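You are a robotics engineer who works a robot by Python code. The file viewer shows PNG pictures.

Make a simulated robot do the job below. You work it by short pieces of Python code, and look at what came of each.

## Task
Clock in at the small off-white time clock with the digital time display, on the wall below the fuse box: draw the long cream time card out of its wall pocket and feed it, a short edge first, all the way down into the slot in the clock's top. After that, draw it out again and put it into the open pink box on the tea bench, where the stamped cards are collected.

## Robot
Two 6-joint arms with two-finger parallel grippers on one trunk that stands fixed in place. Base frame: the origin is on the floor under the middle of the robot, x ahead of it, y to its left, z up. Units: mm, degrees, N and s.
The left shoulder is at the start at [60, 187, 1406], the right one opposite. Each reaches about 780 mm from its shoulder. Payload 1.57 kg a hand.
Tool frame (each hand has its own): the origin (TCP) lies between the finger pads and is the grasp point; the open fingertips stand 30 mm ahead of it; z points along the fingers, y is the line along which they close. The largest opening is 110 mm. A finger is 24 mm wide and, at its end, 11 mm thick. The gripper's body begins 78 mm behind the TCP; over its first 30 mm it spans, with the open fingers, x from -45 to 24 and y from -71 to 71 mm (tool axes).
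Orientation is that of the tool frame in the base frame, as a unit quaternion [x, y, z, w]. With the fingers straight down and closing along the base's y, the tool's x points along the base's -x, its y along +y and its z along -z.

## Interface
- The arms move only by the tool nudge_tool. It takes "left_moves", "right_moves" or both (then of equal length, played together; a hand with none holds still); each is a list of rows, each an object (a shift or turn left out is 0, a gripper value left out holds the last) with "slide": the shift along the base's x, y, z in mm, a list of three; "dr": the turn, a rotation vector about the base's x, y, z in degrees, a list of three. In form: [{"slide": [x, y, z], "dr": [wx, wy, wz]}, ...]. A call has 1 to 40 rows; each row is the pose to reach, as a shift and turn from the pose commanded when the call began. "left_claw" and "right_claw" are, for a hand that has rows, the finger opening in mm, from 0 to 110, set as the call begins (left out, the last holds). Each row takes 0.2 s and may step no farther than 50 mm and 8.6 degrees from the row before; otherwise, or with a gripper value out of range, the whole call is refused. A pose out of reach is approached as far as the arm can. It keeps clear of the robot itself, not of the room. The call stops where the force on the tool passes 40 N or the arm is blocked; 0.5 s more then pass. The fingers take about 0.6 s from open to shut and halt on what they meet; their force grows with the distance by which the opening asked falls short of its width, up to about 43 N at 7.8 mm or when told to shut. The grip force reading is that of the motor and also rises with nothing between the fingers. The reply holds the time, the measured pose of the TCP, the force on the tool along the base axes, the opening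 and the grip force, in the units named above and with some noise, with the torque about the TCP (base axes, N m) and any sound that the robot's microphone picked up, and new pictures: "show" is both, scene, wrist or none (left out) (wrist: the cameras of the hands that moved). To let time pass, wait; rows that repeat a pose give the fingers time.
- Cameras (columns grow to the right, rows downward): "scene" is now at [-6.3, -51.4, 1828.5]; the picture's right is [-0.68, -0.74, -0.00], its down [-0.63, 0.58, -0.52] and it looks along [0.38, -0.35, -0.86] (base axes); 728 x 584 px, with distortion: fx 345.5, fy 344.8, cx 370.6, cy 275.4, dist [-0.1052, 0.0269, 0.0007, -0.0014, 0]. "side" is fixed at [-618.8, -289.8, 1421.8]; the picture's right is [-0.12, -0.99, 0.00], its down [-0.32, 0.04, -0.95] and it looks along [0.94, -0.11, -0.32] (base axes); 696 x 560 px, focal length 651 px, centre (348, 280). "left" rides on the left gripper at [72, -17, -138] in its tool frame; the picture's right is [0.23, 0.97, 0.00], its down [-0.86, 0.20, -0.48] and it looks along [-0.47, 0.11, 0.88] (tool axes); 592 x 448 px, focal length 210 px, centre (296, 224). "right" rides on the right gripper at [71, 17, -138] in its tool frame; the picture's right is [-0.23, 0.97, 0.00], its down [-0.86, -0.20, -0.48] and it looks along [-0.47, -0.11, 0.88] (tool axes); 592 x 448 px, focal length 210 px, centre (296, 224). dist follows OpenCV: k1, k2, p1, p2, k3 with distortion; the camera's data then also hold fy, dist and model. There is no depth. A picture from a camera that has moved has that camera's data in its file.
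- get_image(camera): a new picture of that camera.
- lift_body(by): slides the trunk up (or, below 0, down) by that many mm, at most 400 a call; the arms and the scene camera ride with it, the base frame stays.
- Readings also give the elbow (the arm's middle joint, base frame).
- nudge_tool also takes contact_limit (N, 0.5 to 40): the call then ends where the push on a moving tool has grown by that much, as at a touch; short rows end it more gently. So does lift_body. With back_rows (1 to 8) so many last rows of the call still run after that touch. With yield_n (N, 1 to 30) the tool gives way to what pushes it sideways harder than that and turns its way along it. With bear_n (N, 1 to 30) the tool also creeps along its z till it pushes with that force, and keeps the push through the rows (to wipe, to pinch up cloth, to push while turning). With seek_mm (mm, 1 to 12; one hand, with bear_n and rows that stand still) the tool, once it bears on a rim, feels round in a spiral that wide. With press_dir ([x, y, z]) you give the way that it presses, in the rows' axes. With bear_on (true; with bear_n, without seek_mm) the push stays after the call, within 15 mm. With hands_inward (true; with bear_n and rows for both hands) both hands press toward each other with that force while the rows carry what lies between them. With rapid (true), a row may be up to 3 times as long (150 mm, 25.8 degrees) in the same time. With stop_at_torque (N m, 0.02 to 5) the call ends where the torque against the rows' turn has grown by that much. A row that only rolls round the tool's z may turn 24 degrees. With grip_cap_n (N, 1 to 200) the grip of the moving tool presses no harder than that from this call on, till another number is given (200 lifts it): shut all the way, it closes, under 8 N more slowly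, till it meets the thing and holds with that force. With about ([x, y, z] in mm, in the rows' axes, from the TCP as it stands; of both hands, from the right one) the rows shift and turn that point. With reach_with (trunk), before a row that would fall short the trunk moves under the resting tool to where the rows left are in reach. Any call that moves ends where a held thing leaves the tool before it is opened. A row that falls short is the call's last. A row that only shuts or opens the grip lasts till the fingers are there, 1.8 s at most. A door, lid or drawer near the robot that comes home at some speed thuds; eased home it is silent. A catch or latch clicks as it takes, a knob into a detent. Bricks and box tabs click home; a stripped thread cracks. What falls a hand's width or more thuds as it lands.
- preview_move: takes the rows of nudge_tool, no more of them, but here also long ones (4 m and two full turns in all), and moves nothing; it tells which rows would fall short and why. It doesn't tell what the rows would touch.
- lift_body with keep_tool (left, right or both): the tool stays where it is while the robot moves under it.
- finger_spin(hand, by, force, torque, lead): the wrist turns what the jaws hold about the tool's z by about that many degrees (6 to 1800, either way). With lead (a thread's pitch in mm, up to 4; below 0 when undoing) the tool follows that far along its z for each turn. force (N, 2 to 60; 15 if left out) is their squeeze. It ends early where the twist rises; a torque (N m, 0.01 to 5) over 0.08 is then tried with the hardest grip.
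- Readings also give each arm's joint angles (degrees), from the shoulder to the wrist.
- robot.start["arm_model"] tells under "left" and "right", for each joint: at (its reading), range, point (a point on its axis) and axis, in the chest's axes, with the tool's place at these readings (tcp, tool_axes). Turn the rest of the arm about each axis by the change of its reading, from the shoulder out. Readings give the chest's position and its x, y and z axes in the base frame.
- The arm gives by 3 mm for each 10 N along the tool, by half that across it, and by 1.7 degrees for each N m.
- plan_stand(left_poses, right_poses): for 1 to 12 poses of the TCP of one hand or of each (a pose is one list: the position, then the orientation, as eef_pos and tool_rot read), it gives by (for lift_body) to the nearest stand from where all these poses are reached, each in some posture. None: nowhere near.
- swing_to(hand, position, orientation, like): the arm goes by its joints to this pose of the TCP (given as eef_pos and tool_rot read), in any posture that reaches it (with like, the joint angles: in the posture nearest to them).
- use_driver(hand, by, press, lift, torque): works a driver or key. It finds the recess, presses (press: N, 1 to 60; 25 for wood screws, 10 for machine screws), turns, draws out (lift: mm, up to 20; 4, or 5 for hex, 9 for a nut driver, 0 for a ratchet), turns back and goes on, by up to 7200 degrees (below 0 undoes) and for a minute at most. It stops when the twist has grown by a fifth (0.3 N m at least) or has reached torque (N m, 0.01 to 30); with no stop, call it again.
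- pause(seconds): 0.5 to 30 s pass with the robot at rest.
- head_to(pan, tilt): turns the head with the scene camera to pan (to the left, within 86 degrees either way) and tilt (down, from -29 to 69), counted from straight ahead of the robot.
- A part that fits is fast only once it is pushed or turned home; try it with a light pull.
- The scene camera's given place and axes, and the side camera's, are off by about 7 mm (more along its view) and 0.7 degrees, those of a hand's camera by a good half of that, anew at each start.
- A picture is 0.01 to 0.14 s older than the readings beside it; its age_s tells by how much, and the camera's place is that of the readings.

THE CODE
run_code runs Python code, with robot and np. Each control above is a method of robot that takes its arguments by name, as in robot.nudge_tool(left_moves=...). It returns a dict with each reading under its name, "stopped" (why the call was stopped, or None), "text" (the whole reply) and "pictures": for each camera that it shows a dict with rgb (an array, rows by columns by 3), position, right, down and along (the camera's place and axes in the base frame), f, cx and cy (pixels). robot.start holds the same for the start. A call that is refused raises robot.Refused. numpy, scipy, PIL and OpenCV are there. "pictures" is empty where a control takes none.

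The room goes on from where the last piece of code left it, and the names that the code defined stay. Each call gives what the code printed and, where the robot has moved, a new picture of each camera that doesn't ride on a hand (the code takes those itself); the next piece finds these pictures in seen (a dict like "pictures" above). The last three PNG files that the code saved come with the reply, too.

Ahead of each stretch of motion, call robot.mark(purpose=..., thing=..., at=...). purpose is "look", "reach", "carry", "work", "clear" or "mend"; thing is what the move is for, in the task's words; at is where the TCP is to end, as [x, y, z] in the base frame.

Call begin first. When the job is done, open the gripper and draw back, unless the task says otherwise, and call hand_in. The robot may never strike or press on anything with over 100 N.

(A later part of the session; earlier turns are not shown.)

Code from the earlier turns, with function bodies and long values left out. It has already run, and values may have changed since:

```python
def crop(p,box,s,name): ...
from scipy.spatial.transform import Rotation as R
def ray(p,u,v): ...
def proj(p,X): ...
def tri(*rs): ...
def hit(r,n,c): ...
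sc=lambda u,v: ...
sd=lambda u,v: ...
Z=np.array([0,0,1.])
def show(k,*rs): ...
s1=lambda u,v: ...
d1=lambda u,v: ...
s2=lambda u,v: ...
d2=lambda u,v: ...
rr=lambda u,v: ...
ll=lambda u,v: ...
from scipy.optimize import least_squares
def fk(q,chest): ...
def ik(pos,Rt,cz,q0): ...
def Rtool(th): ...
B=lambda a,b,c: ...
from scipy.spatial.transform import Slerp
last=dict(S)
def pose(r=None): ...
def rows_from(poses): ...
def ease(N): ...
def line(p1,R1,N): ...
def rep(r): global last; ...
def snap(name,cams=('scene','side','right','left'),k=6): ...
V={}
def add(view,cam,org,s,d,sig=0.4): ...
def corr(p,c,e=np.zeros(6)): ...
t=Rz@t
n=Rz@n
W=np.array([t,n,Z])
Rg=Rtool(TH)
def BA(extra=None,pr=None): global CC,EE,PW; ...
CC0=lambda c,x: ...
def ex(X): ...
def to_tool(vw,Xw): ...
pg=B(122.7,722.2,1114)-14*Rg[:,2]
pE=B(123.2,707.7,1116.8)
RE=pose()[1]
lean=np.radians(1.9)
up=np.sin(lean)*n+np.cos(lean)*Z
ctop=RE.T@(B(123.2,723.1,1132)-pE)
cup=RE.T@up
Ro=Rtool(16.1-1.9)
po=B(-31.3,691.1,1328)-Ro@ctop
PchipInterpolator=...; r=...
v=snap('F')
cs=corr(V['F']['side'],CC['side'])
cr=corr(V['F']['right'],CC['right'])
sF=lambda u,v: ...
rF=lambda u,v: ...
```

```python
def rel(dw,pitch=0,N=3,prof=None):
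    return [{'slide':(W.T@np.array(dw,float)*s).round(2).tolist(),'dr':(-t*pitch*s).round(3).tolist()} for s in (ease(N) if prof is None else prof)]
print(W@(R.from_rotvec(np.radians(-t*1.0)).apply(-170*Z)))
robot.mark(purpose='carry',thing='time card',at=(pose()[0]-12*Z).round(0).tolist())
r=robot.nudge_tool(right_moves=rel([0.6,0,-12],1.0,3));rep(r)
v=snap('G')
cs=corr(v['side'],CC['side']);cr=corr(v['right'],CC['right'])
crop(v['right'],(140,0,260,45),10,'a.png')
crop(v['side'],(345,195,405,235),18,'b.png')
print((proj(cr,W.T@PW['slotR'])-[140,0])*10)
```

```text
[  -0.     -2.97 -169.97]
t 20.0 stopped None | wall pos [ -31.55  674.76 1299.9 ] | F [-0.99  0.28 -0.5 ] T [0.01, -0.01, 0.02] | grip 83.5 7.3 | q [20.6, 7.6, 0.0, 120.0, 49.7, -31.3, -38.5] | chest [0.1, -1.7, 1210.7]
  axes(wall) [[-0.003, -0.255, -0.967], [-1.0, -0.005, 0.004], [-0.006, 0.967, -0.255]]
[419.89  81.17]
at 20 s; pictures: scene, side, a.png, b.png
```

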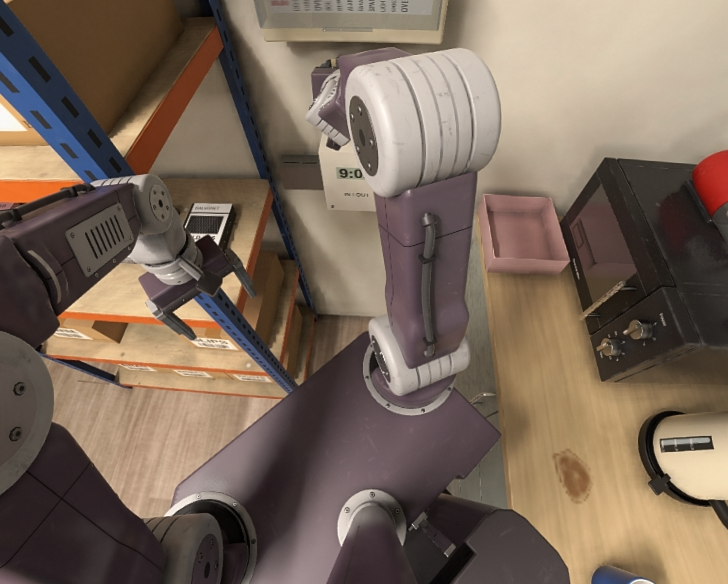

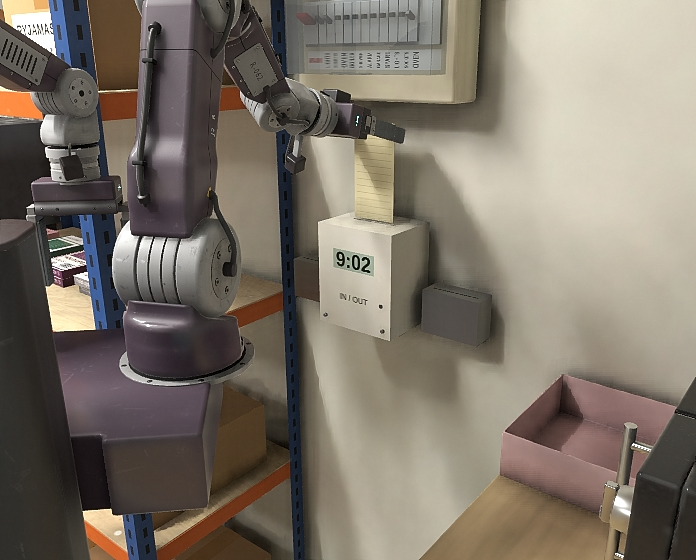

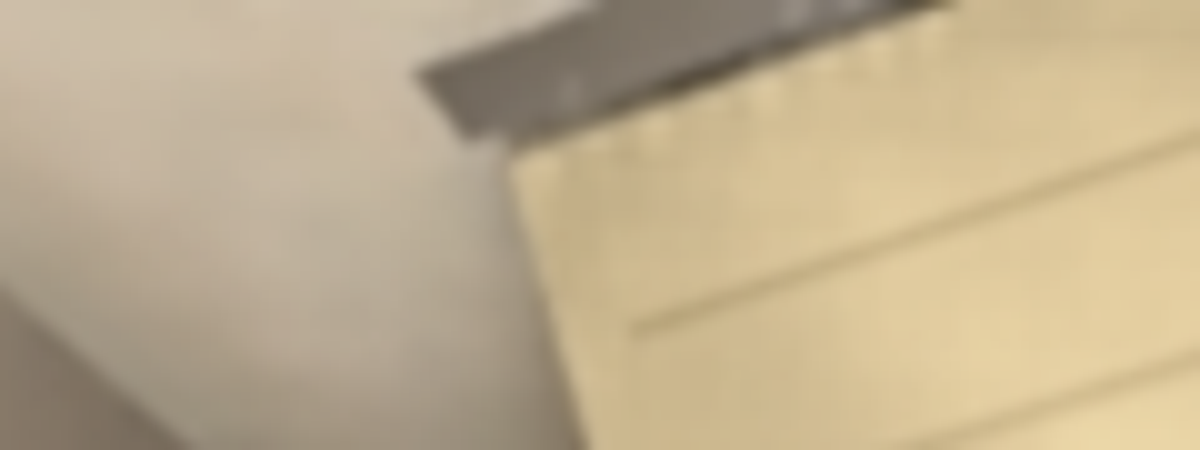

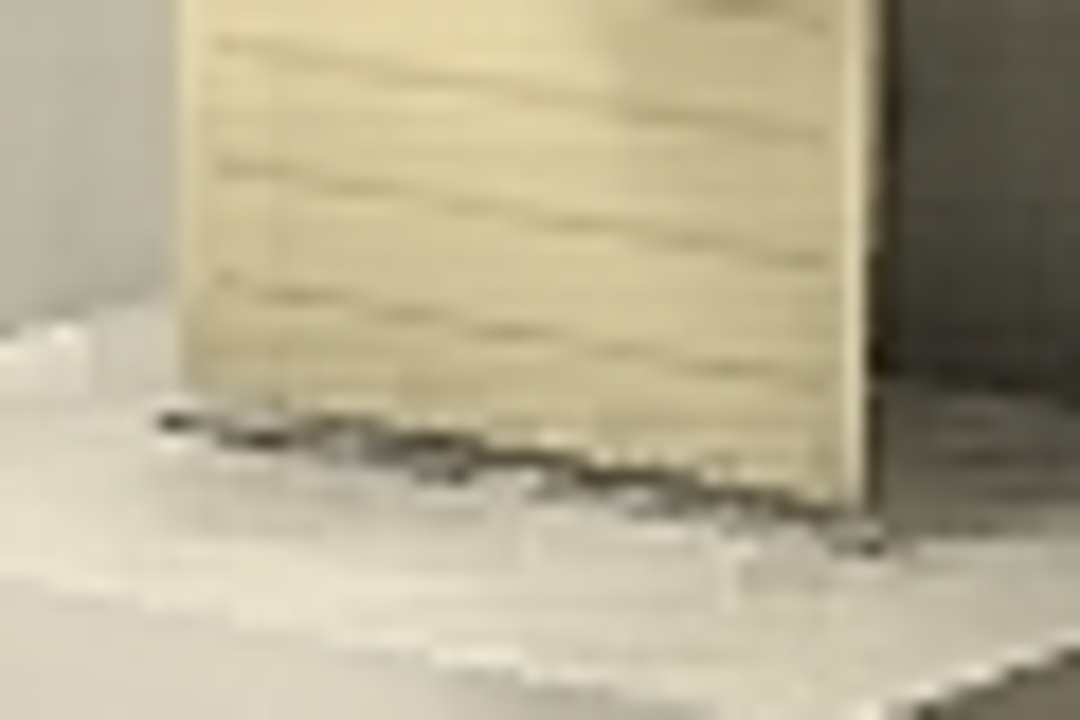

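```python
rG=lambda u,v:ray(cr,140+u/10,v/10)
a=W@hit(rG(411,72),Z,1140.8);b=W@hit(rG(467,144),Z,1140.8);print('slot corners',a,b, W@hit(rG(596,0),Z,1140.8))
XF=tri(ray(corr(V['F']['side'],CC['side']),345+882/18,195+380/18),ray(corr(V['F']['right'],CC['right']),110+403/5,82/5))[0]
cBR=V['F']['pose'][1].T@(XF-V['F']['pose'][0]);print(cBR)
X=v['pose'][0]+v['pose'][1]@cBR;print('card corner',W@X,(proj(cr,X)-[140,0])*10)
X2,e=tri(ray(cs,345+866/18,195+513/18),rG(507,163));print(W@X2,e)
for z in(1143,1144,1145):print(z,W@hit(rG(507,163),Z,z))
```

```text
slot corners [  13.89  690.45 1140.8 ] [  13.89  697.21 1140.8 ] [  -0.04  690.06 1140.8 ]
[146.8  -41.09  54.56]
card corner [   8.81  690.28 1143.87] [493.19  98.74]
[   9.82  692.84 1144.51] [1.1, 1.1]
1143 [  11.28  696.69 1143.  ]
1144 [  10.81  695.27 1144.  ]
1145 [  10.34  693.86 1145.  ]
at 20 s; pictures: none, as the robot has not moved
```

```python
zs=np.r_[3,6,9,np.arange(14,60,5),np.arange(62,135,3)]
rows=[{'slide':B(0.3,-0.7,-z).round(2).tolist()} for z in zs]
robot.mark(purpose='work',thing='time card into the time clock slot',at=(pose()[0]-110*Z).round(0).tolist())
r=robot.nudge_tool(right_moves=rows,contact_limit=4);rep(r);print(r['text'])
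v=snap('H')
crop(v['right'],(0,0,592,448),2,'a.png')
crop(v['side'],(280,140,480,350),5,'b.png')
```

```text
t 24.6 stopped stopped in row 21 (right hand): the force on the tool changed by as much as was asked; the commanded pose now lies on the row's line, as far along as the tool got | wall pos [ -28.79  676.95 1227.1 ] | F [ 0.07 -0.07 -0.1 ] T [0.03, -0.01, -0.02] | grip 83.5 6.7 | q [20.8, 17.2, 0.0, 126.8, 35.2, -43.2, -20.6] | chest [0.1, -1.8, 1210.7]
  axes(wall) [[0.002, -0.264, -0.965], [-1.0, -0.0, -0.002], [0.0, 0.965, -0.264]]
time_s: 24.6
left_eef_pos: [344.7, -14.0, 1132.6]
left_tool_rot: [-0.001, 1.0, 0.001, 0.0]
left_contact_force: [-0.1, 0.1, -0.4]
left_wrist_torque: [0.03, -0.01, -0.01]
left_grip_width: 109.8
left_grasp_force: 0.1
left_joint angles: [-35.3, 16.6, 0.0, 103.9, 0.0, 59.6, 35.3]
left_elbow: [153.2, 122.9, 1474.7]
right_eef_pos: [498.5, -458.9, 1227.1]
right_tool_rot: [0.304, 0.734, -0.233, 0.56]
right_contact_force: [-0.1, 0.0, -0.1]
right_wrist_torque: [0.03, -0.01, -0.02]
right_grip_width: 83.5
right_grasp_force: 6.7
right_joint angles: [20.8, 17.2, 0.0, 126.8, 35.2, -43.2, -20.6]
right_elbow: [169.9, -230.6, 1474.2]
right joints allow a turn about the tool's z of: [190.0, -150.0]
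trunk travel left (down, up): [-739.0, 251.0]
chest position: [0.1, -1.8, 1210.7]
chest axes: [[1.0, 0.0, -0.0008], [0.0, 1.0, 0.001], [0.0008, -0.001, 1.0]]
head pan, tilt: [-42.5, 58.8]
stopped in row 21 (right hand): the force on the tool changed by as much as was asked; the commanded pose now lies on the row's line, as far along as the tool got
at 25 s; pictures: scene, side, a.png, b.png
```

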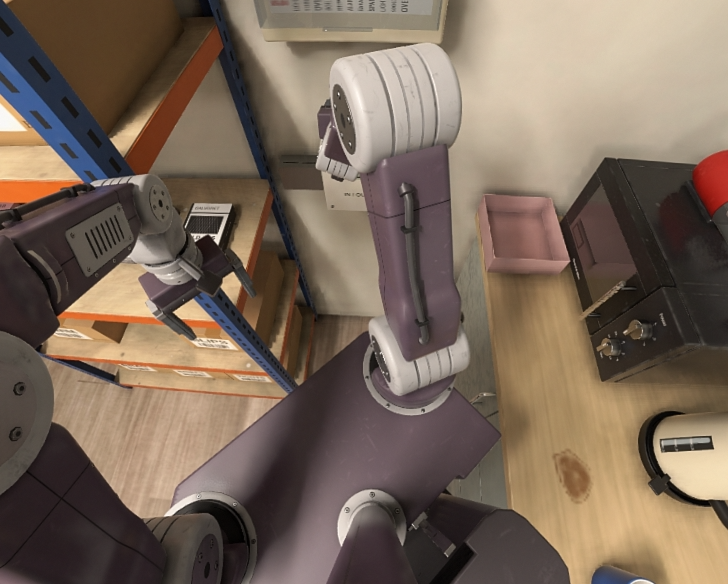

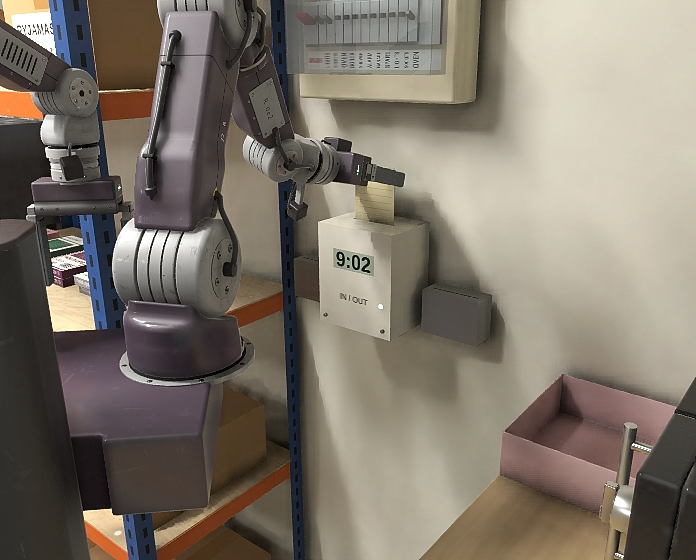

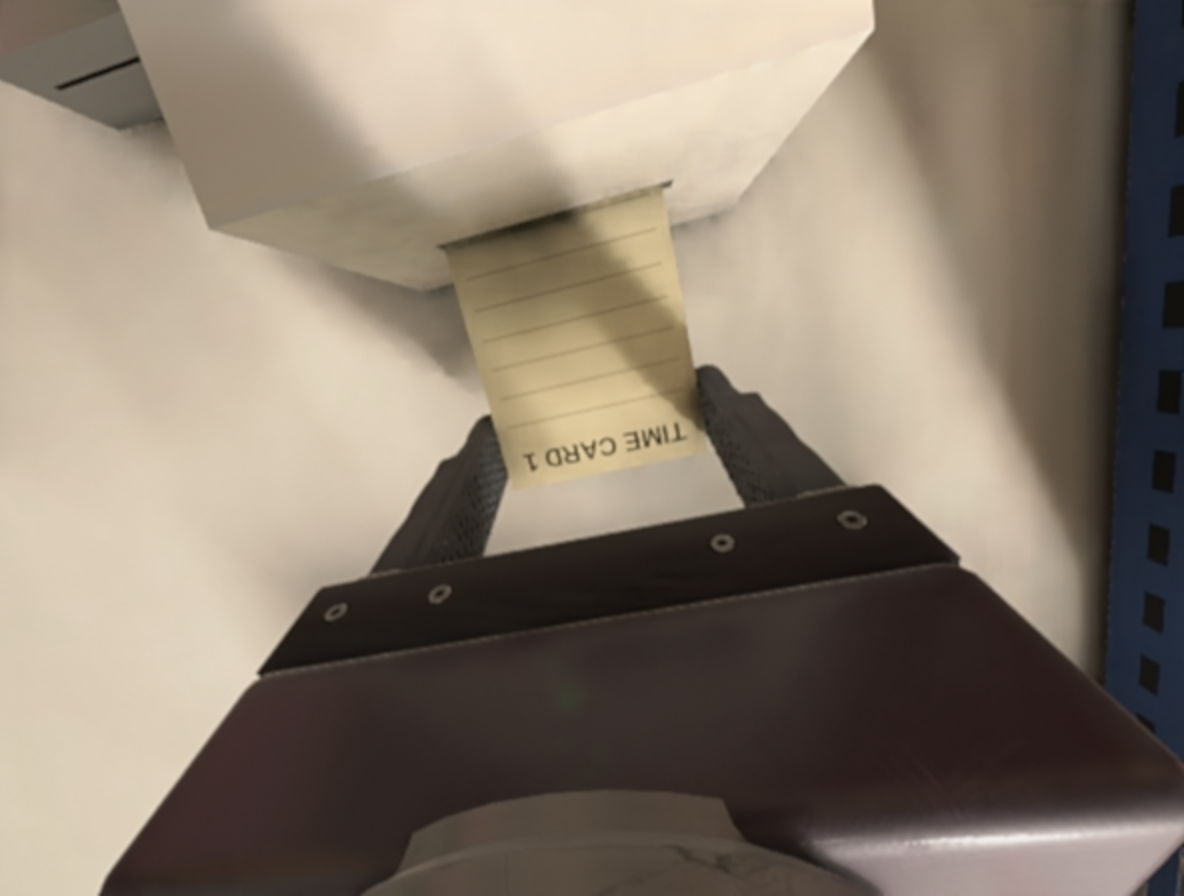

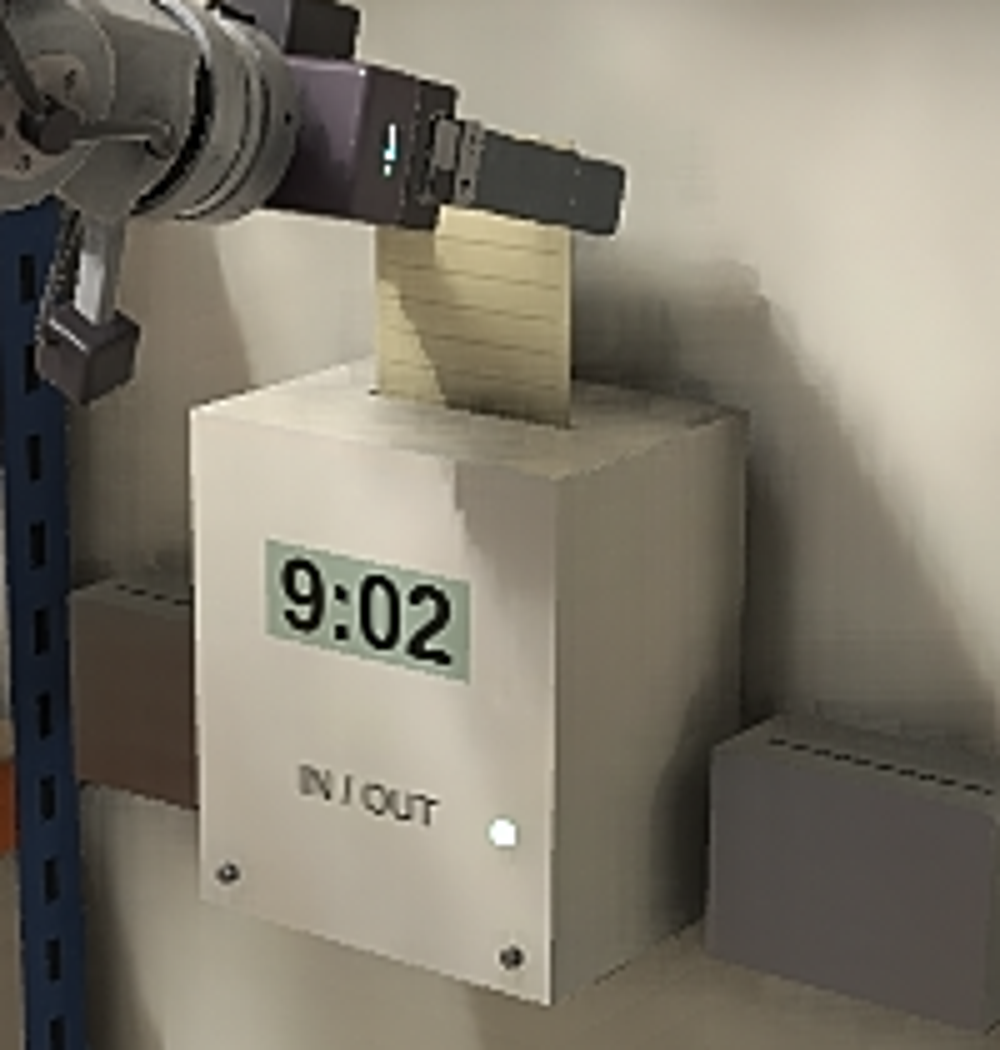

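```python
crop(V['D']['scene'],(470,165,610,275),8,'a.png')
crop(V['H']['side'],(480,360,696,540),5,'b.png')
cD=corr(V['D']['scene'],CC['scene']);cS=corr(V['H']['side'],CC['side'])
cam=lambda vw,c:corr(V[vw][c],CC[c],EE.get((vw,c),np.zeros(6)))
X,e=tri(ray(cS,260+601/2,823/2),ray(cam('A','right'),360/2,99/2),ray(cam('B','right'),357/2,184/2));print('floor FL',W@X,e)
X,e=tri(ray(cam('0','scene'),450+405/6,190+368/6),ray(cam('A','right'),241/2,142/2),ray(cam('B','right'),230/2,223/2),ray(cam('C','right'),218/2,323/2));print('floor FR',W@X,e)
for k in ['mwTF','fuseBR','fuseBL','covtabR','boxNLb']:print(k,PW[k])
X,e=tri(ray(cS,630,426),ray(cD,642,266));print('handle top',W@X,e)
# tool pose from the hand camera's data
c0=V['0']['right'];M0=np.array([c0['right'],c0['down'],c0['along']]).T
Rtc=V['0']['pose'][1].T@M0;ptc=V['0']['pose'][1].T@(c0['position']-V['0']['pose'][0]);print(ptc)
for k in 'EFGH':
    c=V[k]['right'];Rt=np.array([c['right'],c['down'],c['along']]).T@np.linalg.inv(Rtc);print(k,W@(c['position']-Rt@ptc),W@V[k]['pose'][0],np.degrees(np.arcsin(-Rt[2,2])))
```

```text
floor FL [339.96 705.43 890.05] [11.6, 5.2, 6.8]
floor FR [511.49 726.24 867.6 ] [2.6, 1.8, 2.9, 2.1]
mwTF [ 550.76  679.6  1127.27]
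fuseBR [ 124.65  681.06 1352.14]
fuseBL [-187.23  677.61 1351.42]
covtabR [   9.47  625.09 1393.92]
boxNLb [319.44 515.27 863.05]
handle top [ 509.62  364.33 1084.04] [1.1, 1.1]
[  70.6    15.72 -137.83]
E [ 123.07  706.58 1116.62] [ 123.55  706.47 1117.2 ] 16.065887017515088
F [ -32.68  675.3  1311.29] [ -30.56  677.02 1312.4 ] 14.099107814304187
G [ -32.3   675.59 1301.19] [ -31.55  674.76 1299.9 ] 14.691444994132478
H [ -30.87  675.48 1225.89] [ -28.79  676.95 1227.1 ] 15.058451361582248
at 25 s; pictures: a.png, b.png
```

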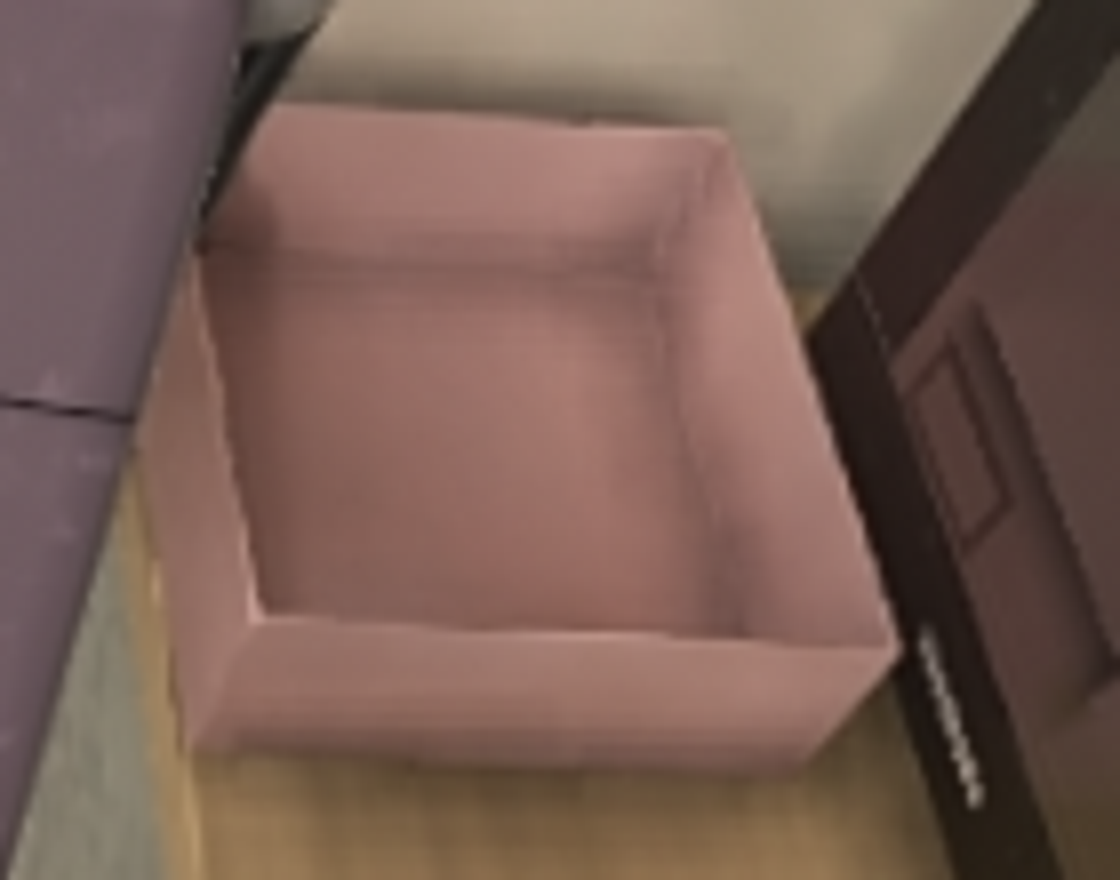

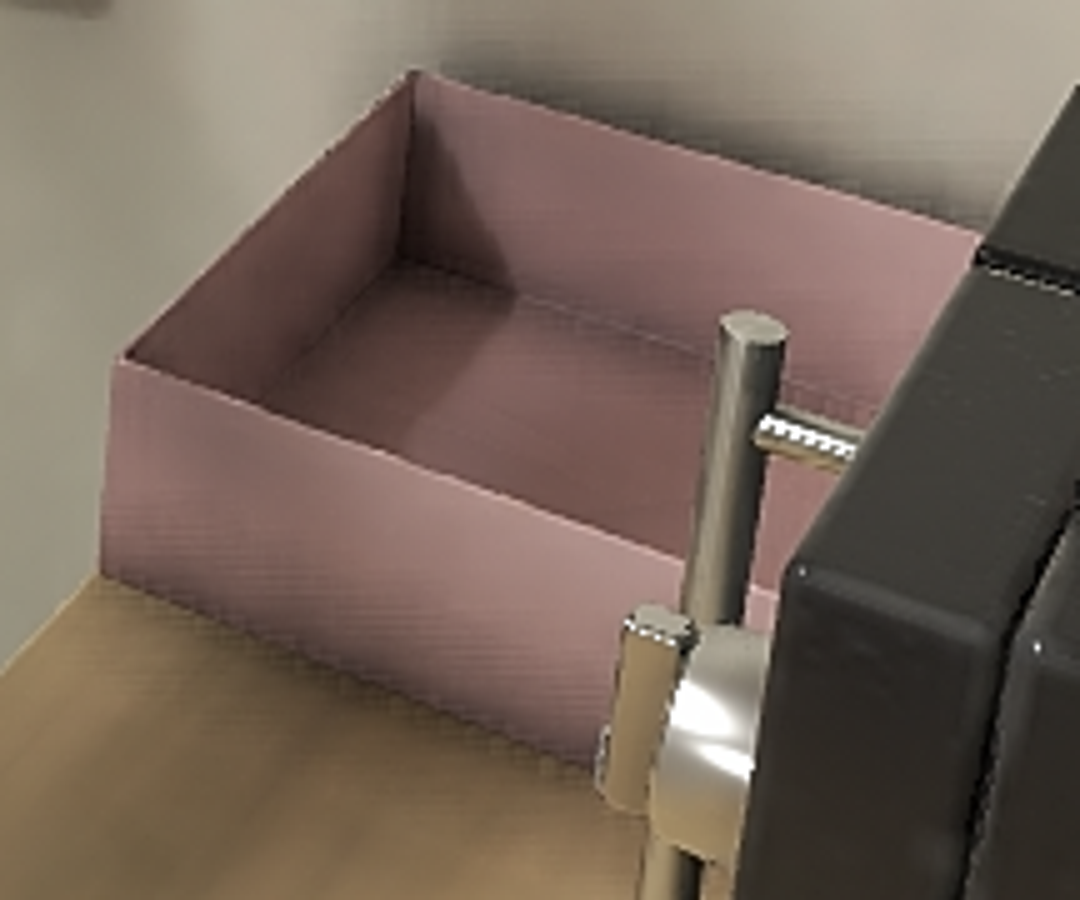

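```python
print('floor',W@hit(ray(cS,480+401/5,360+260/5),n,730),W@hit(ray(cS,480+700/5,360+353/5),n,730))
ctop=np.array([-18.9,0,10.4]);cbot=np.array([146.3,0,55.5]);cd=(cbot-ctop)/np.linalg.norm(cbot-ctop)
a=np.radians(9.5);zt=-np.cos(a)*Z+np.sin(a)*t;xt=np.cos(a)*t+np.sin(a)*Z
Rb=np.array([xt,np.cross(zt,xt),zt]).T
mid=W@Rb@((ctop+cbot)/2)
FL=865
pb=B(419.5-mid[0],615,FL+4+31.5)
print('place',W@pb,'top',W@(pb+Rb@ctop),'bot',W@(pb+Rb@cbot),'tip',W@(pb+Rb@[-11,0,30]))
pa=pb+95*Z
ch=np.array(last['chest position']);p0=B(-30.6,675.8,1226.2);R_0=pose()[1]
p1=p0+84*Z
qa,e=ik(p1,R_0,ch[2],np.array(last['right_joint angles']));print(qa,e)
qb,e=ik(pa,Rb,ch[2],np.array([70,60,0,60,0,70,-115.]));print(qb,e,ik(pb,Rb,ch[2],qb))
K=np.array([W@p1,[0,664,1313],[90,640,1305],[195,622,1245],[280,616,1140],[325,615,1045],W@pa])
sK=np.r_[0,np.cumsum(np.linalg.norm(np.diff(K,axis=0),axis=1))];sK/=sK[-1];print(sK)
cv=PchipInterpolator(sK,K)
j5=PchipInterpolator([0,.12,.26,.45,1],[qa[4],28,4,qb[4]*.3,qb[4]])
j6=PchipInterpolator([0,.22,.45,.9,1],[qa[5],-13,10,qb[5]-4,qb[5]])
j7=PchipInterpolator([0,.12,.26,.45,.88,1],[qa[6],-23,-8,-26,qb[6]+4,qb[6]])
tg=[(p0+z*Z,R_0) for z in (5,14,28,44,60,74,82)]
q=qa.copy();QS=[]
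for s in ease(24):
    s=min(s,1);q[4],q[5],q[6]=j5(s),j6(s),j7(s);pt=W.T@cv(s)
    def f(x):
        qq=q.copy();qq[[0,1,3]]=x;return fk(qq,ch)[0]-pt
    q[[0,1,3]]=least_squares(f,q[[0,1,3]]).x;tg.append((pt,R.from_matrix(fk(q,ch)[1]).as_matrix()));QS.append(q.copy())
tg[-1]=(pa,Rb)
def grid(x,y,z,k=5):return np.array(np.meshgrid(np.linspace(*x,k),np.linspace(*y,k),np.linspace(*z,k))).reshape(3,-1).T
HP=np.r_[grid((-12,12),(-60,60),(-78,30)),grid((-24,24),(-62,62),(-135,-78)),grid((-47,-24),(-22,22),(-130,-85)),grid((50,95),(-5,40),(-165,-125)),grid((-42,42),(-45,45),(-285,-135))]
CP=np.array([ctop+(cbot-ctop)*u+[0,y,0] for u in np.linspace(0,1,9) for y in np.linspace(-42,42,5)])
BX={'fuse':([-190,676,1350],[128,750,1650]),'cover':([-180,620,1392],[118,680,1540]),'clock':([-112,630,950],[50,750,1141]),'pocket':([68,700,950],[180,750,1032]),'wall':([-999,748,0],[999,900,2000]),'mw':([548,200,860],[900,700,1130]),'box':([319,514,860],[518,733,932])}
def clr(p,Rm):
    X=(np.r_[HP,CP]@Rm.T+p)@W.T
    d={k:np.linalg.norm(np.maximum(0,np.maximum(np.array(lo)-X,X-np.array(hi))),axis=1).min() for k,(lo,hi) in BX.items()}
    return [(k,int(d[k])) for k in sorted(d,key=d.get)[:3]]
for i in range(7,len(tg)):
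    p,Rm=tg[i];print(i,(W@p).round(0),QS[i-7].round(0),round(np.linalg.norm(p-tg[i-1][0])),round(np.degrees(R.from_matrix(Rm@tg[i-1][1].T).magnitude()),1),clr(p,Rm))
off=pose()[0]-p0
rowsB=rows_from([(p+off,Rm) for p,Rm in tg])
print(robot.preview_move(right_moves=rowsB+rows_from([(pb+off,Rb)]))['text'])
```

```text
floor [322.75 730.   863.91] [418.25 730.   865.15]
place [351.24 615.   900.5 ] top [334.31 615.   887.12] bot [504.69 615.   869.91] tip [345.34 615.   869.1 ]
[ 20.8    6.97   0.   118.02  54.09 -29.33 -43.53] 3.8115658038667444e-05
[  71.74   57.95    0.     62.86  -10.31   55.4  -111.1 ] 1.1186683627316115e-05 (array([  71.74,   70.05,    0.  ,   60.47,  -11.84,   45.88, -108.69]), np.float64(3.382517721344986e-06))
[0.   0.06 0.23 0.46 0.7  0.9  1.  ]
7 [ -19.  671. 1312.] [ 23.   5.   0. 120.  49. -28. -39.] 13 0.8 [('clock', 14), ('fuse', 22), ('cover', 22)]
8 [  -5.  666. 1313.] [ 26.   3.   0. 123.  43. -26. -34.] 15 0.6 [('clock', 15), ('fuse', 21), ('cover', 26)]
9 [  11.  661. 1313.] [ 29.   1.   0. 125.  36. -24. -29.] 17 0.5 [('clock', 15), ('fuse', 21), ('cover', 30)]
10 [  30.  655. 1312.] [ 33.  -1.   0. 126.  29. -21. -23.] 20 0.8 [('clock', 14), ('fuse', 23), ('cover', 34)]
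11 [  51.  649. 1310.] [ 37.  -3.   0. 127.  21. -18. -18.] 22 1.5 [('clock', 12), ('fuse', 26), ('cover', 39)]
12 [  73.  644. 1307.] [ 41.  -4.   0. 128.  12. -15. -12.] 23 2.2 [('clock', 9), ('fuse', 31), ('cover', 42)]
13 [  96.  639. 1304.] [ 45.  -5.   0. 127.   5. -11.  -8.] 24 3.1 [('clock', 13), ('fuse', 37), ('cover', 44)]
14 [ 120.  634. 1296.] [ 49.  -5.   0. 126.   2.  -6.  -9.] 26 4.7 [('clock', 45), ('cover', 46), ('fuse', 47)]
15 [ 144.  629. 1283.] [ 52.  -4.   0. 125.  -0.  -1. -13.] 28 6.9 [('cover', 50), ('fuse', 64), ('clock', 79)]
16 [ 168.  625. 1266.] [ 55.  -2.   0. 122.  -2.   4. -19.] 30 8.4 [('cover', 60), ('fuse', 88), ('wall', 89)]
17 [ 191.  622. 1248.] [ 58.   1.   0. 119.  -3.  10. -26.] 29 8.6 [('cover', 74), ('wall', 89), ('fuse', 93)]
18 [ 212.  620. 1230.] [ 60.   4.   0. 115.  -4.  15. -34.] 28 9.4 [('cover', 85), ('wall', 86), ('fuse', 99)]
19 [ 232.  619. 1208.] [ 62.   9.   0. 111.  -5.  21. -44.] 29 11.8 [('wall', 81), ('cover', 98), ('fuse', 110)]
20 [ 250.  617. 1185.] [ 64.  14.   0. 106.  -6.  26. -56.] 30 13.2 [('wall', 75), ('cover', 101), ('fuse', 117)]
21 [ 267.  617. 1161.] [ 65.  19.   0. 101.  -7.  32. -69.] 29 13.4 [('wall', 69), ('cover', 98), ('fuse', 119)]
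22 [ 281.  616. 1138.] [ 66.  25.   0.  95.  -8.  37. -81.] 27 12.6 [('wall', 66), ('cover', 92), ('mw', 107)]
23 [ 293.  616. 1115.] [ 67.  30.   0.  90.  -9.  41. -91.] 26 11.1 [('wall', 65), ('cover', 89), ('mw', 94)]
24 [ 303.  615. 1093.] [ 68.  36.   0.  85.  -9.  45. -99.] 25 8.9 [('wall', 66), ('mw', 86), ('cover', 95)]
25 [ 313.  615. 1071.] [  68.   41.    0.   80.  -10.   48. -104.] 23 6.2 [('wall', 68), ('mw', 79), ('box', 100)]
26 [ 322.  615. 1052.] [  69.   45.    0.   76.  -10.   50. -107.] 21 3.7 [('wall', 70), ('mw', 71), ('box', 82)]
27 [ 330.  615. 1035.] [  70.   49.    0.   72.  -10.   52. -109.] 19 2.3 [('mw', 63), ('box', 67), ('wall', 71)]
28 [ 338.  615. 1020.] [  71.   52.    0.   68.  -10.   54. -110.] 17 1.6 [('box', 54), ('mw', 55), ('wall', 72)]
29 [ 345.  615. 1006.] [  71.   55.    0.   65.  -10.   55. -111.] 15 1.1 [('box', 42), ('mw', 48), ('wall', 71)]
30 [351. 615. 996.] [  72.   58.    0.   63.  -10.   55. -111.] 13 0.8 [('box', 31), ('mw', 43), ('wall', 71)]
every row is in reach
at 25 s; pictures: scene, side
```

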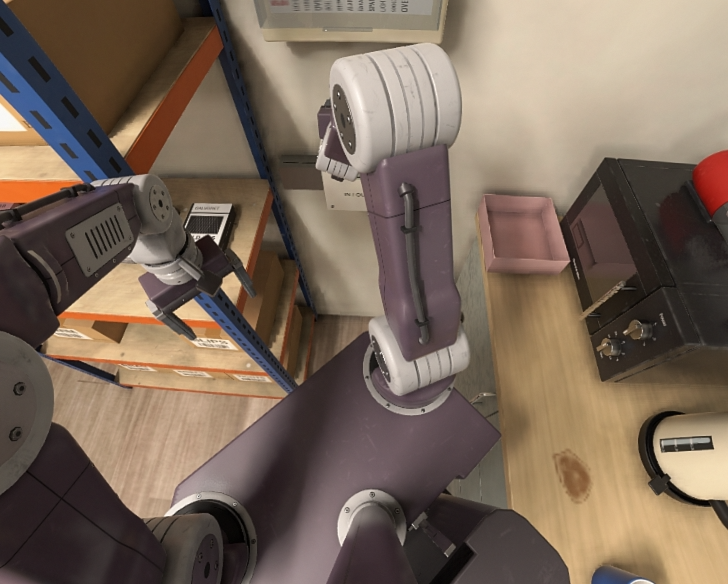

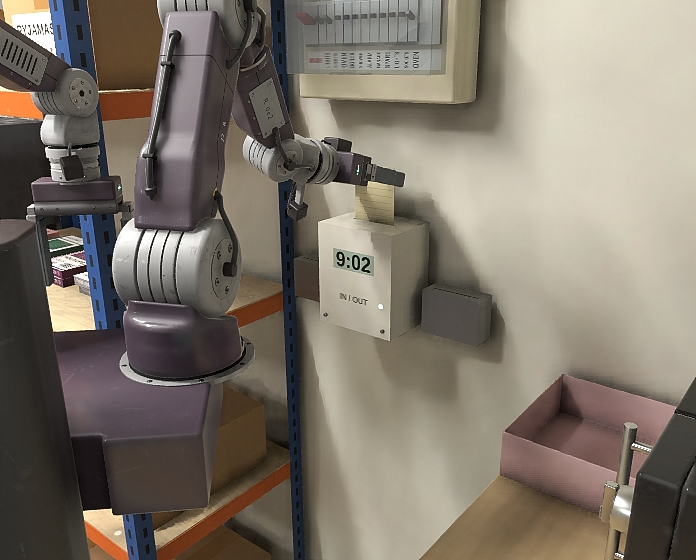

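```python
robot.mark(purpose='work',thing='time card out of the time clock slot',at=p1.round(0).tolist())
r=robot.nudge_tool(right_moves=rel([0,0,84],0,7));rep(r);print(r['text'][-200:])
v=snap('I',cams=('side','right'),k=3)
crop(v['right'],(0,0,592,448),2,'a.png')
crop(v['side'],(280,90,480,350),4,'b.png')
```

```text
t 26.3 stopped None | wall pos [ -30.21  675.11 1311.3 ] | F [-0.71  0.42  0.2 ] T [-0.03, -0.01, 0.0] | grip 83.5 6.7 | q [20.7, 6.4, 0.0, 118.3, 54.1, -29.3, -43.7] | chest [-0.1, -1.7, 1210.7]
  axes(wall) [[0.003, -0.262, -0.965], [-1.0, -0.002, -0.002], [-0.001, 0.965, -0.262]]
, -130.0]
trunk travel left (down, up): [-739.0, 251.0]
chest position: [-0.1, -1.7, 1210.7]
chest axes: [[1.0, 0.0, -0.0006], [0.0, 1.0, 0.0009], [0.0006, -0.0009, 1.0]]
head pan, tilt: [-42.5, 58.8]
at 26 s; pictures: scene, side, a.png, b.png
```

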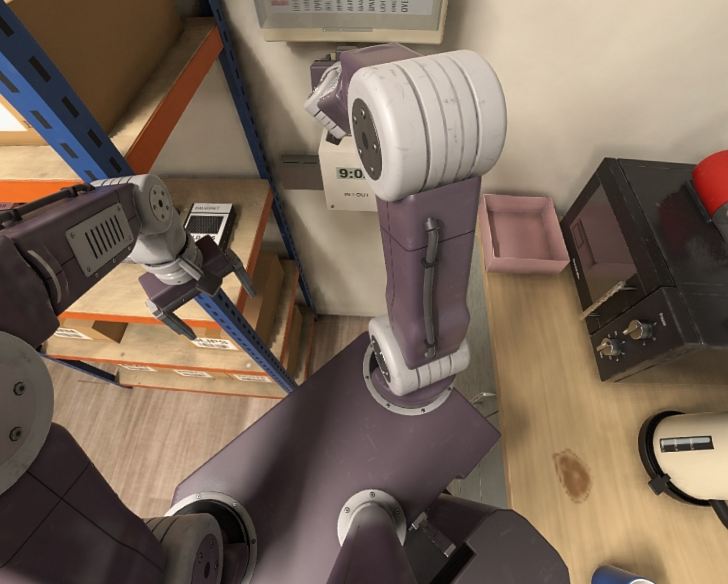

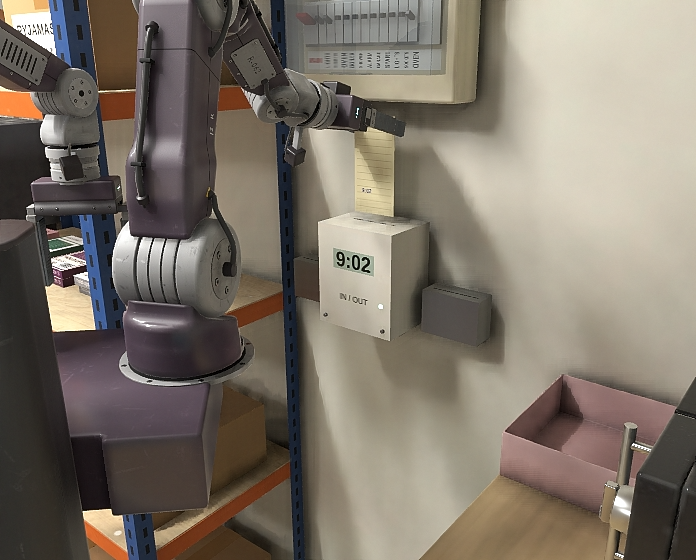

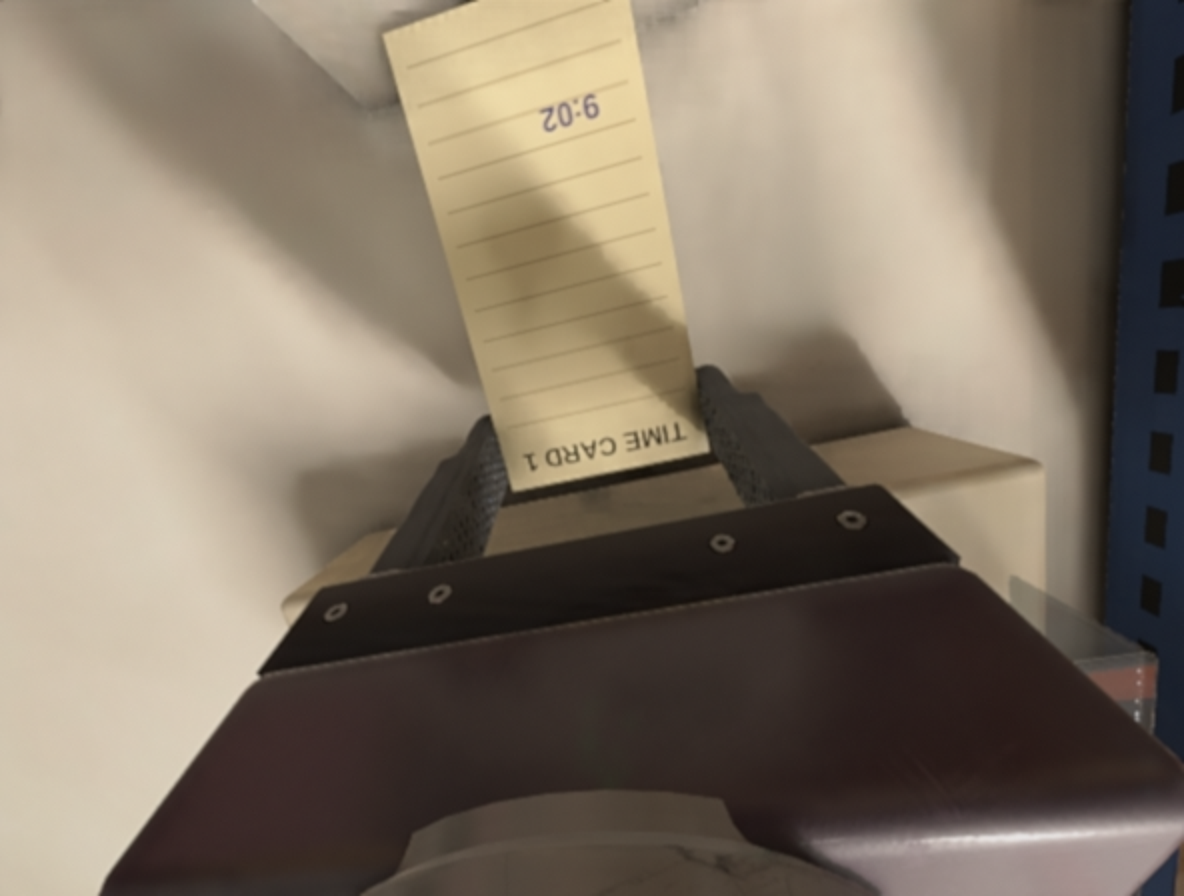

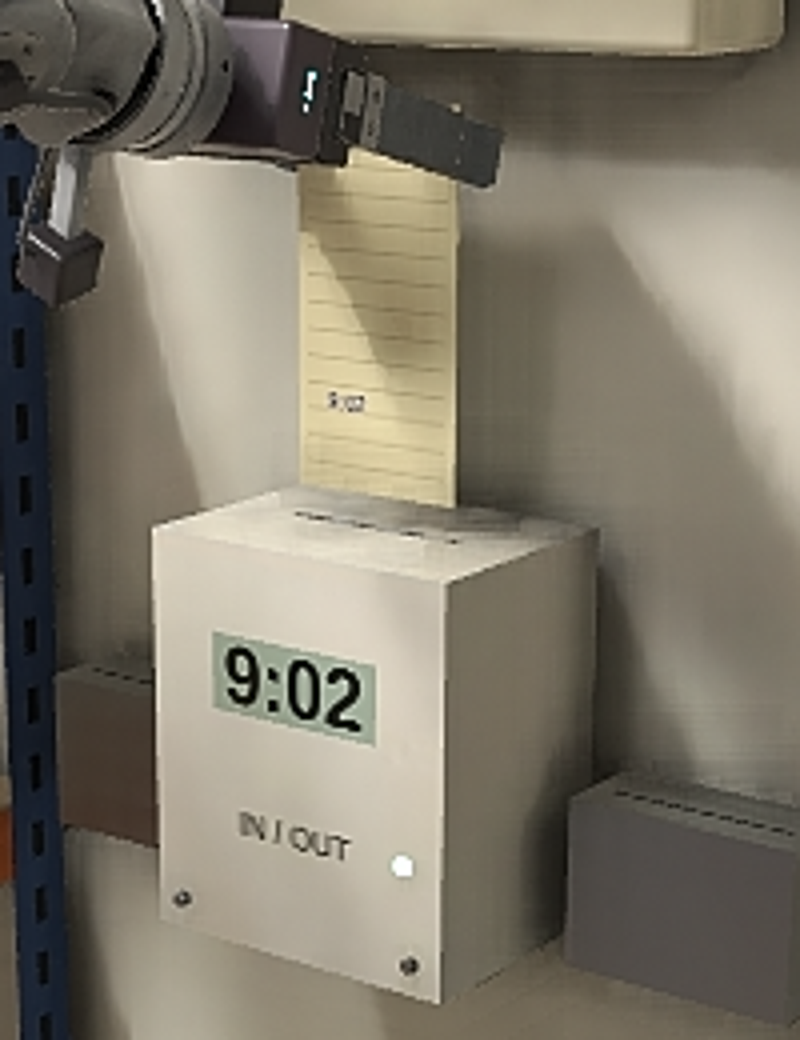

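```python
pa=pb+80*Z
qb,e=ik(pa,Rb,ch[2],qb)
K=np.array([W@pose()[0],[0,664,1314],[90,640,1311],[195,622,1250],[280,616,1140],[330,615,1040],W@pa])
sK=np.r_[0,np.cumsum(np.linalg.norm(np.diff(K,axis=0),axis=1))];sK/=sK[-1]
cv=PchipInterpolator(sK,K)
j5=PchipInterpolator([0,.12,.26,.45,1],[qa[4],28,4,qb[4]*.3,qb[4]])
j6=PchipInterpolator([0,.22,.45,.9,1],[qa[5],-13,10,qb[5]-4,qb[5]])
j7=PchipInterpolator([0,.12,.26,.45,.9,1],[qa[6],-23,-8,-28,qb[6]+6,qb[6]])
q=qa.copy();D=[]
for s in np.linspace(0,1,201):
    q[4],q[5],q[6]=j5(s),j6(s),j7(s);pt=W.T@cv(s)
    def f(x):
        qq=q.copy();qq[[0,1,3]]=x;return fk(qq,ch)[0]-pt
    q[[0,1,3]]=least_squares(f,q[[0,1,3]]).x;D.append((pt,fk(q,ch)[1]))
DP=np.array([d[0] for d in D]);DR=R.from_matrix([d[1] for d in D])
m=np.hypot(np.linalg.norm(np.diff(DP,axis=0),axis=1)/36,np.degrees((DR[1:]*DR[:-1].inv()).magnitude())/9.3);m=np.r_[0,np.cumsum(m)]
N=int(np.ceil(m[-1]));st=np.r_[.3,.7,np.ones(N-2),.7,.3];u=np.minimum(np.cumsum(st)/st.sum()*m[-1],m[-1])
sl=Slerp(m,DR);tg=[(np.array([np.interp(x,m,DP[:,i]) for i in range(3)]),sl(x).as_matrix()) for x in u];tg[-1]=(pa,Rb)
ang=[np.degrees(R.from_matrix(tg[i][1]@tg[i-1][1].T).magnitude()) for i in range(1,len(tg))]
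cl=min(clr(*x)[0][1] for x in tg);print(len(tg),max(ang),cl)
pv=robot.preview_move(right_moves=rows_from(tg))['text'];print(pv)
if max(ang)<8.55 and cl>=11 and 'every row is in reach' in pv:
    robot.mark(purpose='carry',thing='stamped time card to the pink box',at=pb.round(0).tolist())
    r=robot.nudge_tool(right_moves=rows_from(tg));rep(r)
    v=snap('J',cams=('side','right','scene'),k=3)
    crop(v['right'],(0,0,592,448),2,'a.png')
    crop(v['side'],(460,290,696,540),4,'b.png')
    p,Rm=pose();print(W@(p+Rm@ctop),W@(p+Rm@cbot))
```

```text
25 7.483546885147178 14
every row is in reach
t 31.8 stopped None | wall pos [351.63 617.08 981.4 ] | F [-0.42 -0.28 -0.1 ] T [0.02, -0.05, 0.0] | grip 83.5 7.0 | q [71.7, 59.0, 0.0, 63.8, -10.4, 53.3, -110.6] | chest [0.2, -1.1, 1210.2]
  axes(wall) [[0.987, -0.002, 0.163], [-0.001, -1.0, -0.002], [0.163, 0.002, -0.987]]
[334.67 617.13 968.07] [505.01 616.92 950.42]
at 32 s; pictures: scene, side, a.png, b.png
```

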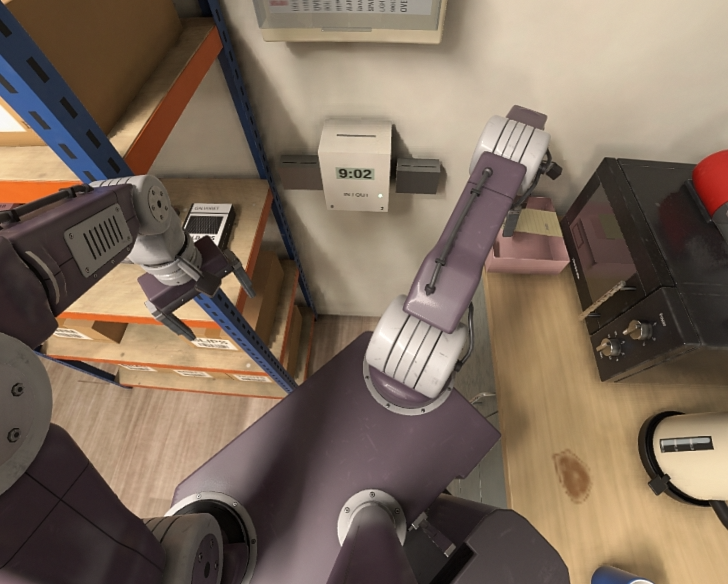

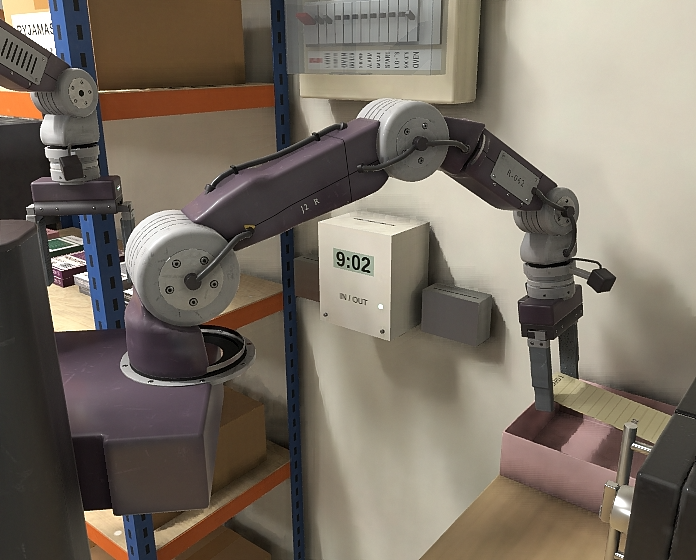

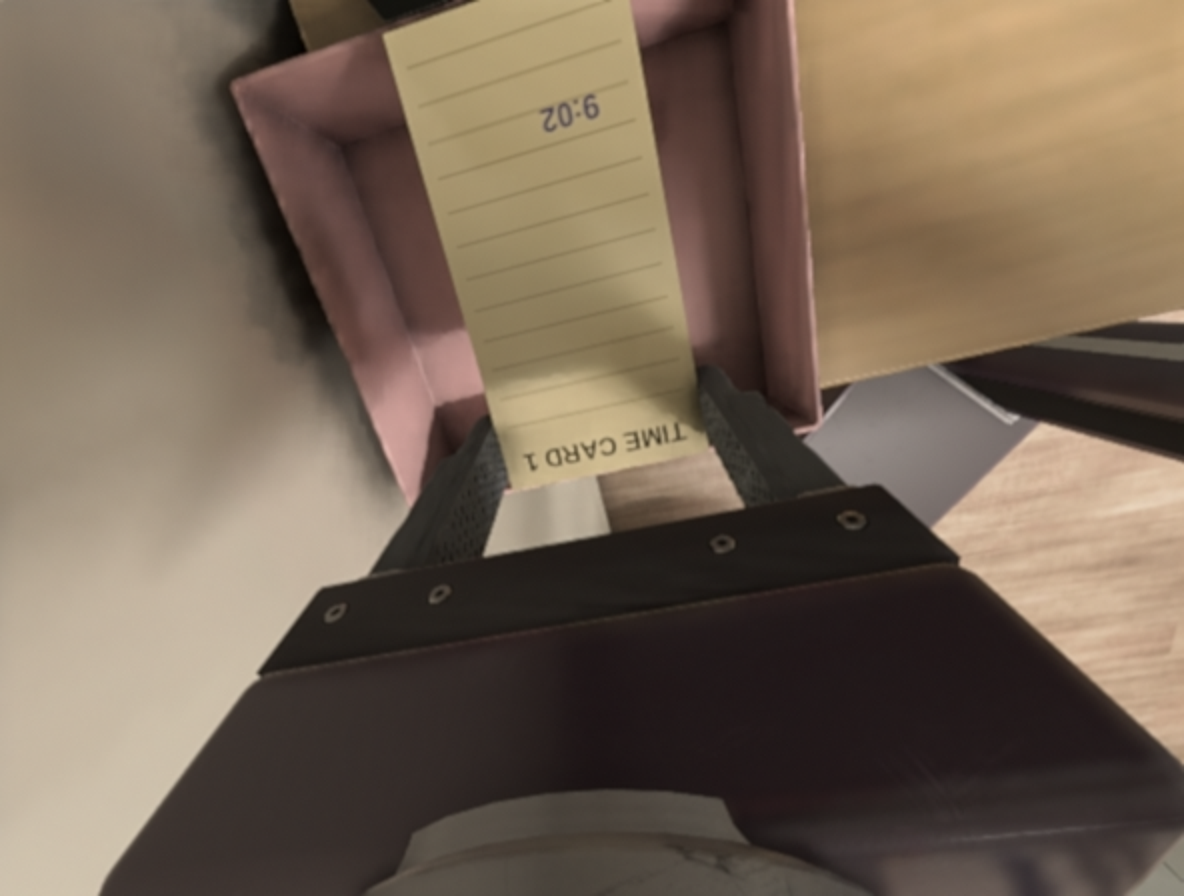

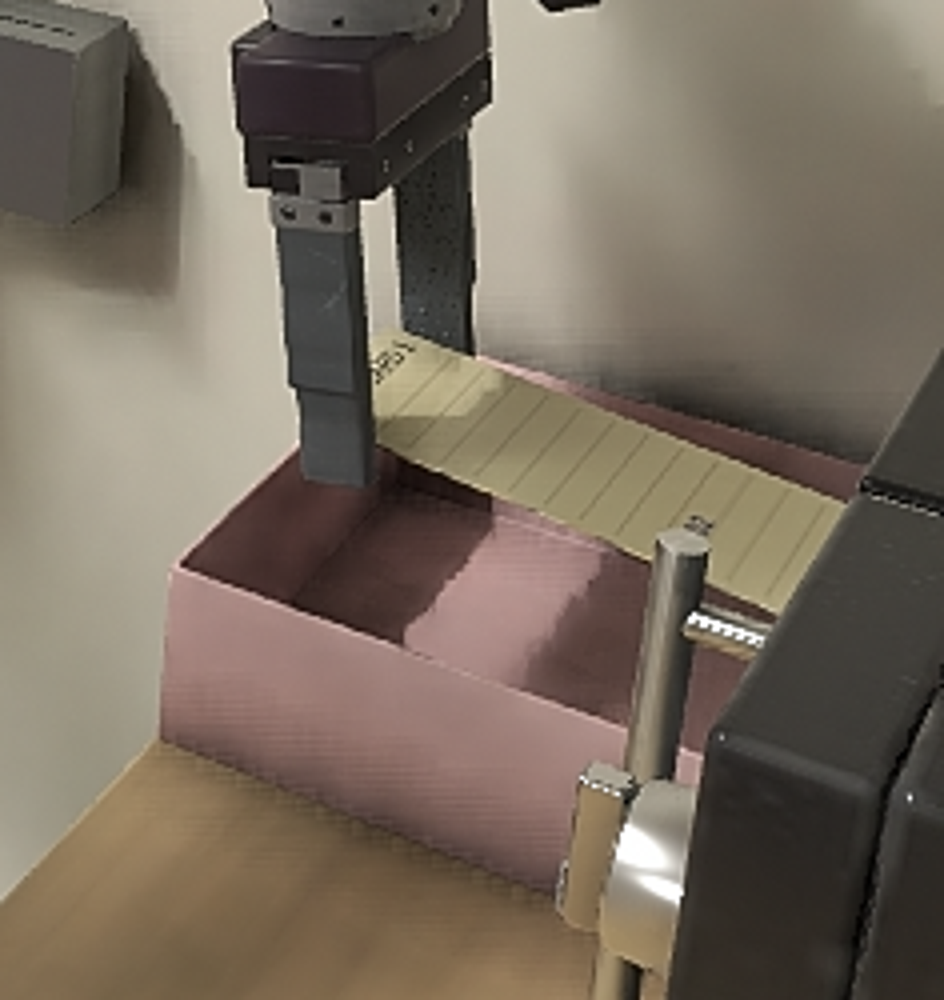

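```python
cr=corr(v['right'],CC['right'])
rim=[W@hit(ray(cr,u_/2,v_/2),Z,931.5) for u_,v_ in [(232,81),(822,429)]];print(rim)
cb=W@hit(ray(cr,382/2,35/2),Z,950.4);ct=W@hit(ray(cr,511/2,491/2),Z,968);print(cb,ct)
g1=rim[0][0]-cb[0];g2=ct[0]-rim[1][0];print(g1,g2)
if g1>8 and g2>8:
    robot.mark(purpose='carry',thing='stamped time card into the pink box',at=pb.round(0).tolist())
    r=robot.nudge_tool(right_moves=rel([float(np.clip((g1-g2)/2,-3,3)),0,-80],0,9));rep(r)
    v=snap('K',cams=('side','right'),k=3)
    crop(v['right'],(0,0,592,448),2,'a.png')
    crop(v['side'],(460,290,696,540),4,'b.png')
```

```text
[array([516.61, 728.53, 931.5 ]), array([318.64, 512.65, 931.5 ])]
[503.76 657.57 950.4 ] [334.3  658.82 968.  ]
12.853218011744843 15.668942922643339
t 33.9 stopped None | wall pos [349.72 615.03 899.7 ] | F [-0.35  0.07 -0.2 ] T [0.03, 0.0, 0.0] | grip 83.5 6.7 | q [71.7, 69.1, 0.0, 62.1, -11.8, 45.0, -108.4] | chest [0.3, -1.4, 1210.1]
  axes(wall) [[0.986, -0.002, 0.164], [-0.001, -1.0, -0.001], [0.164, 0.001, -0.986]]
at 34 s; pictures: scene, side, a.png, b.png
```

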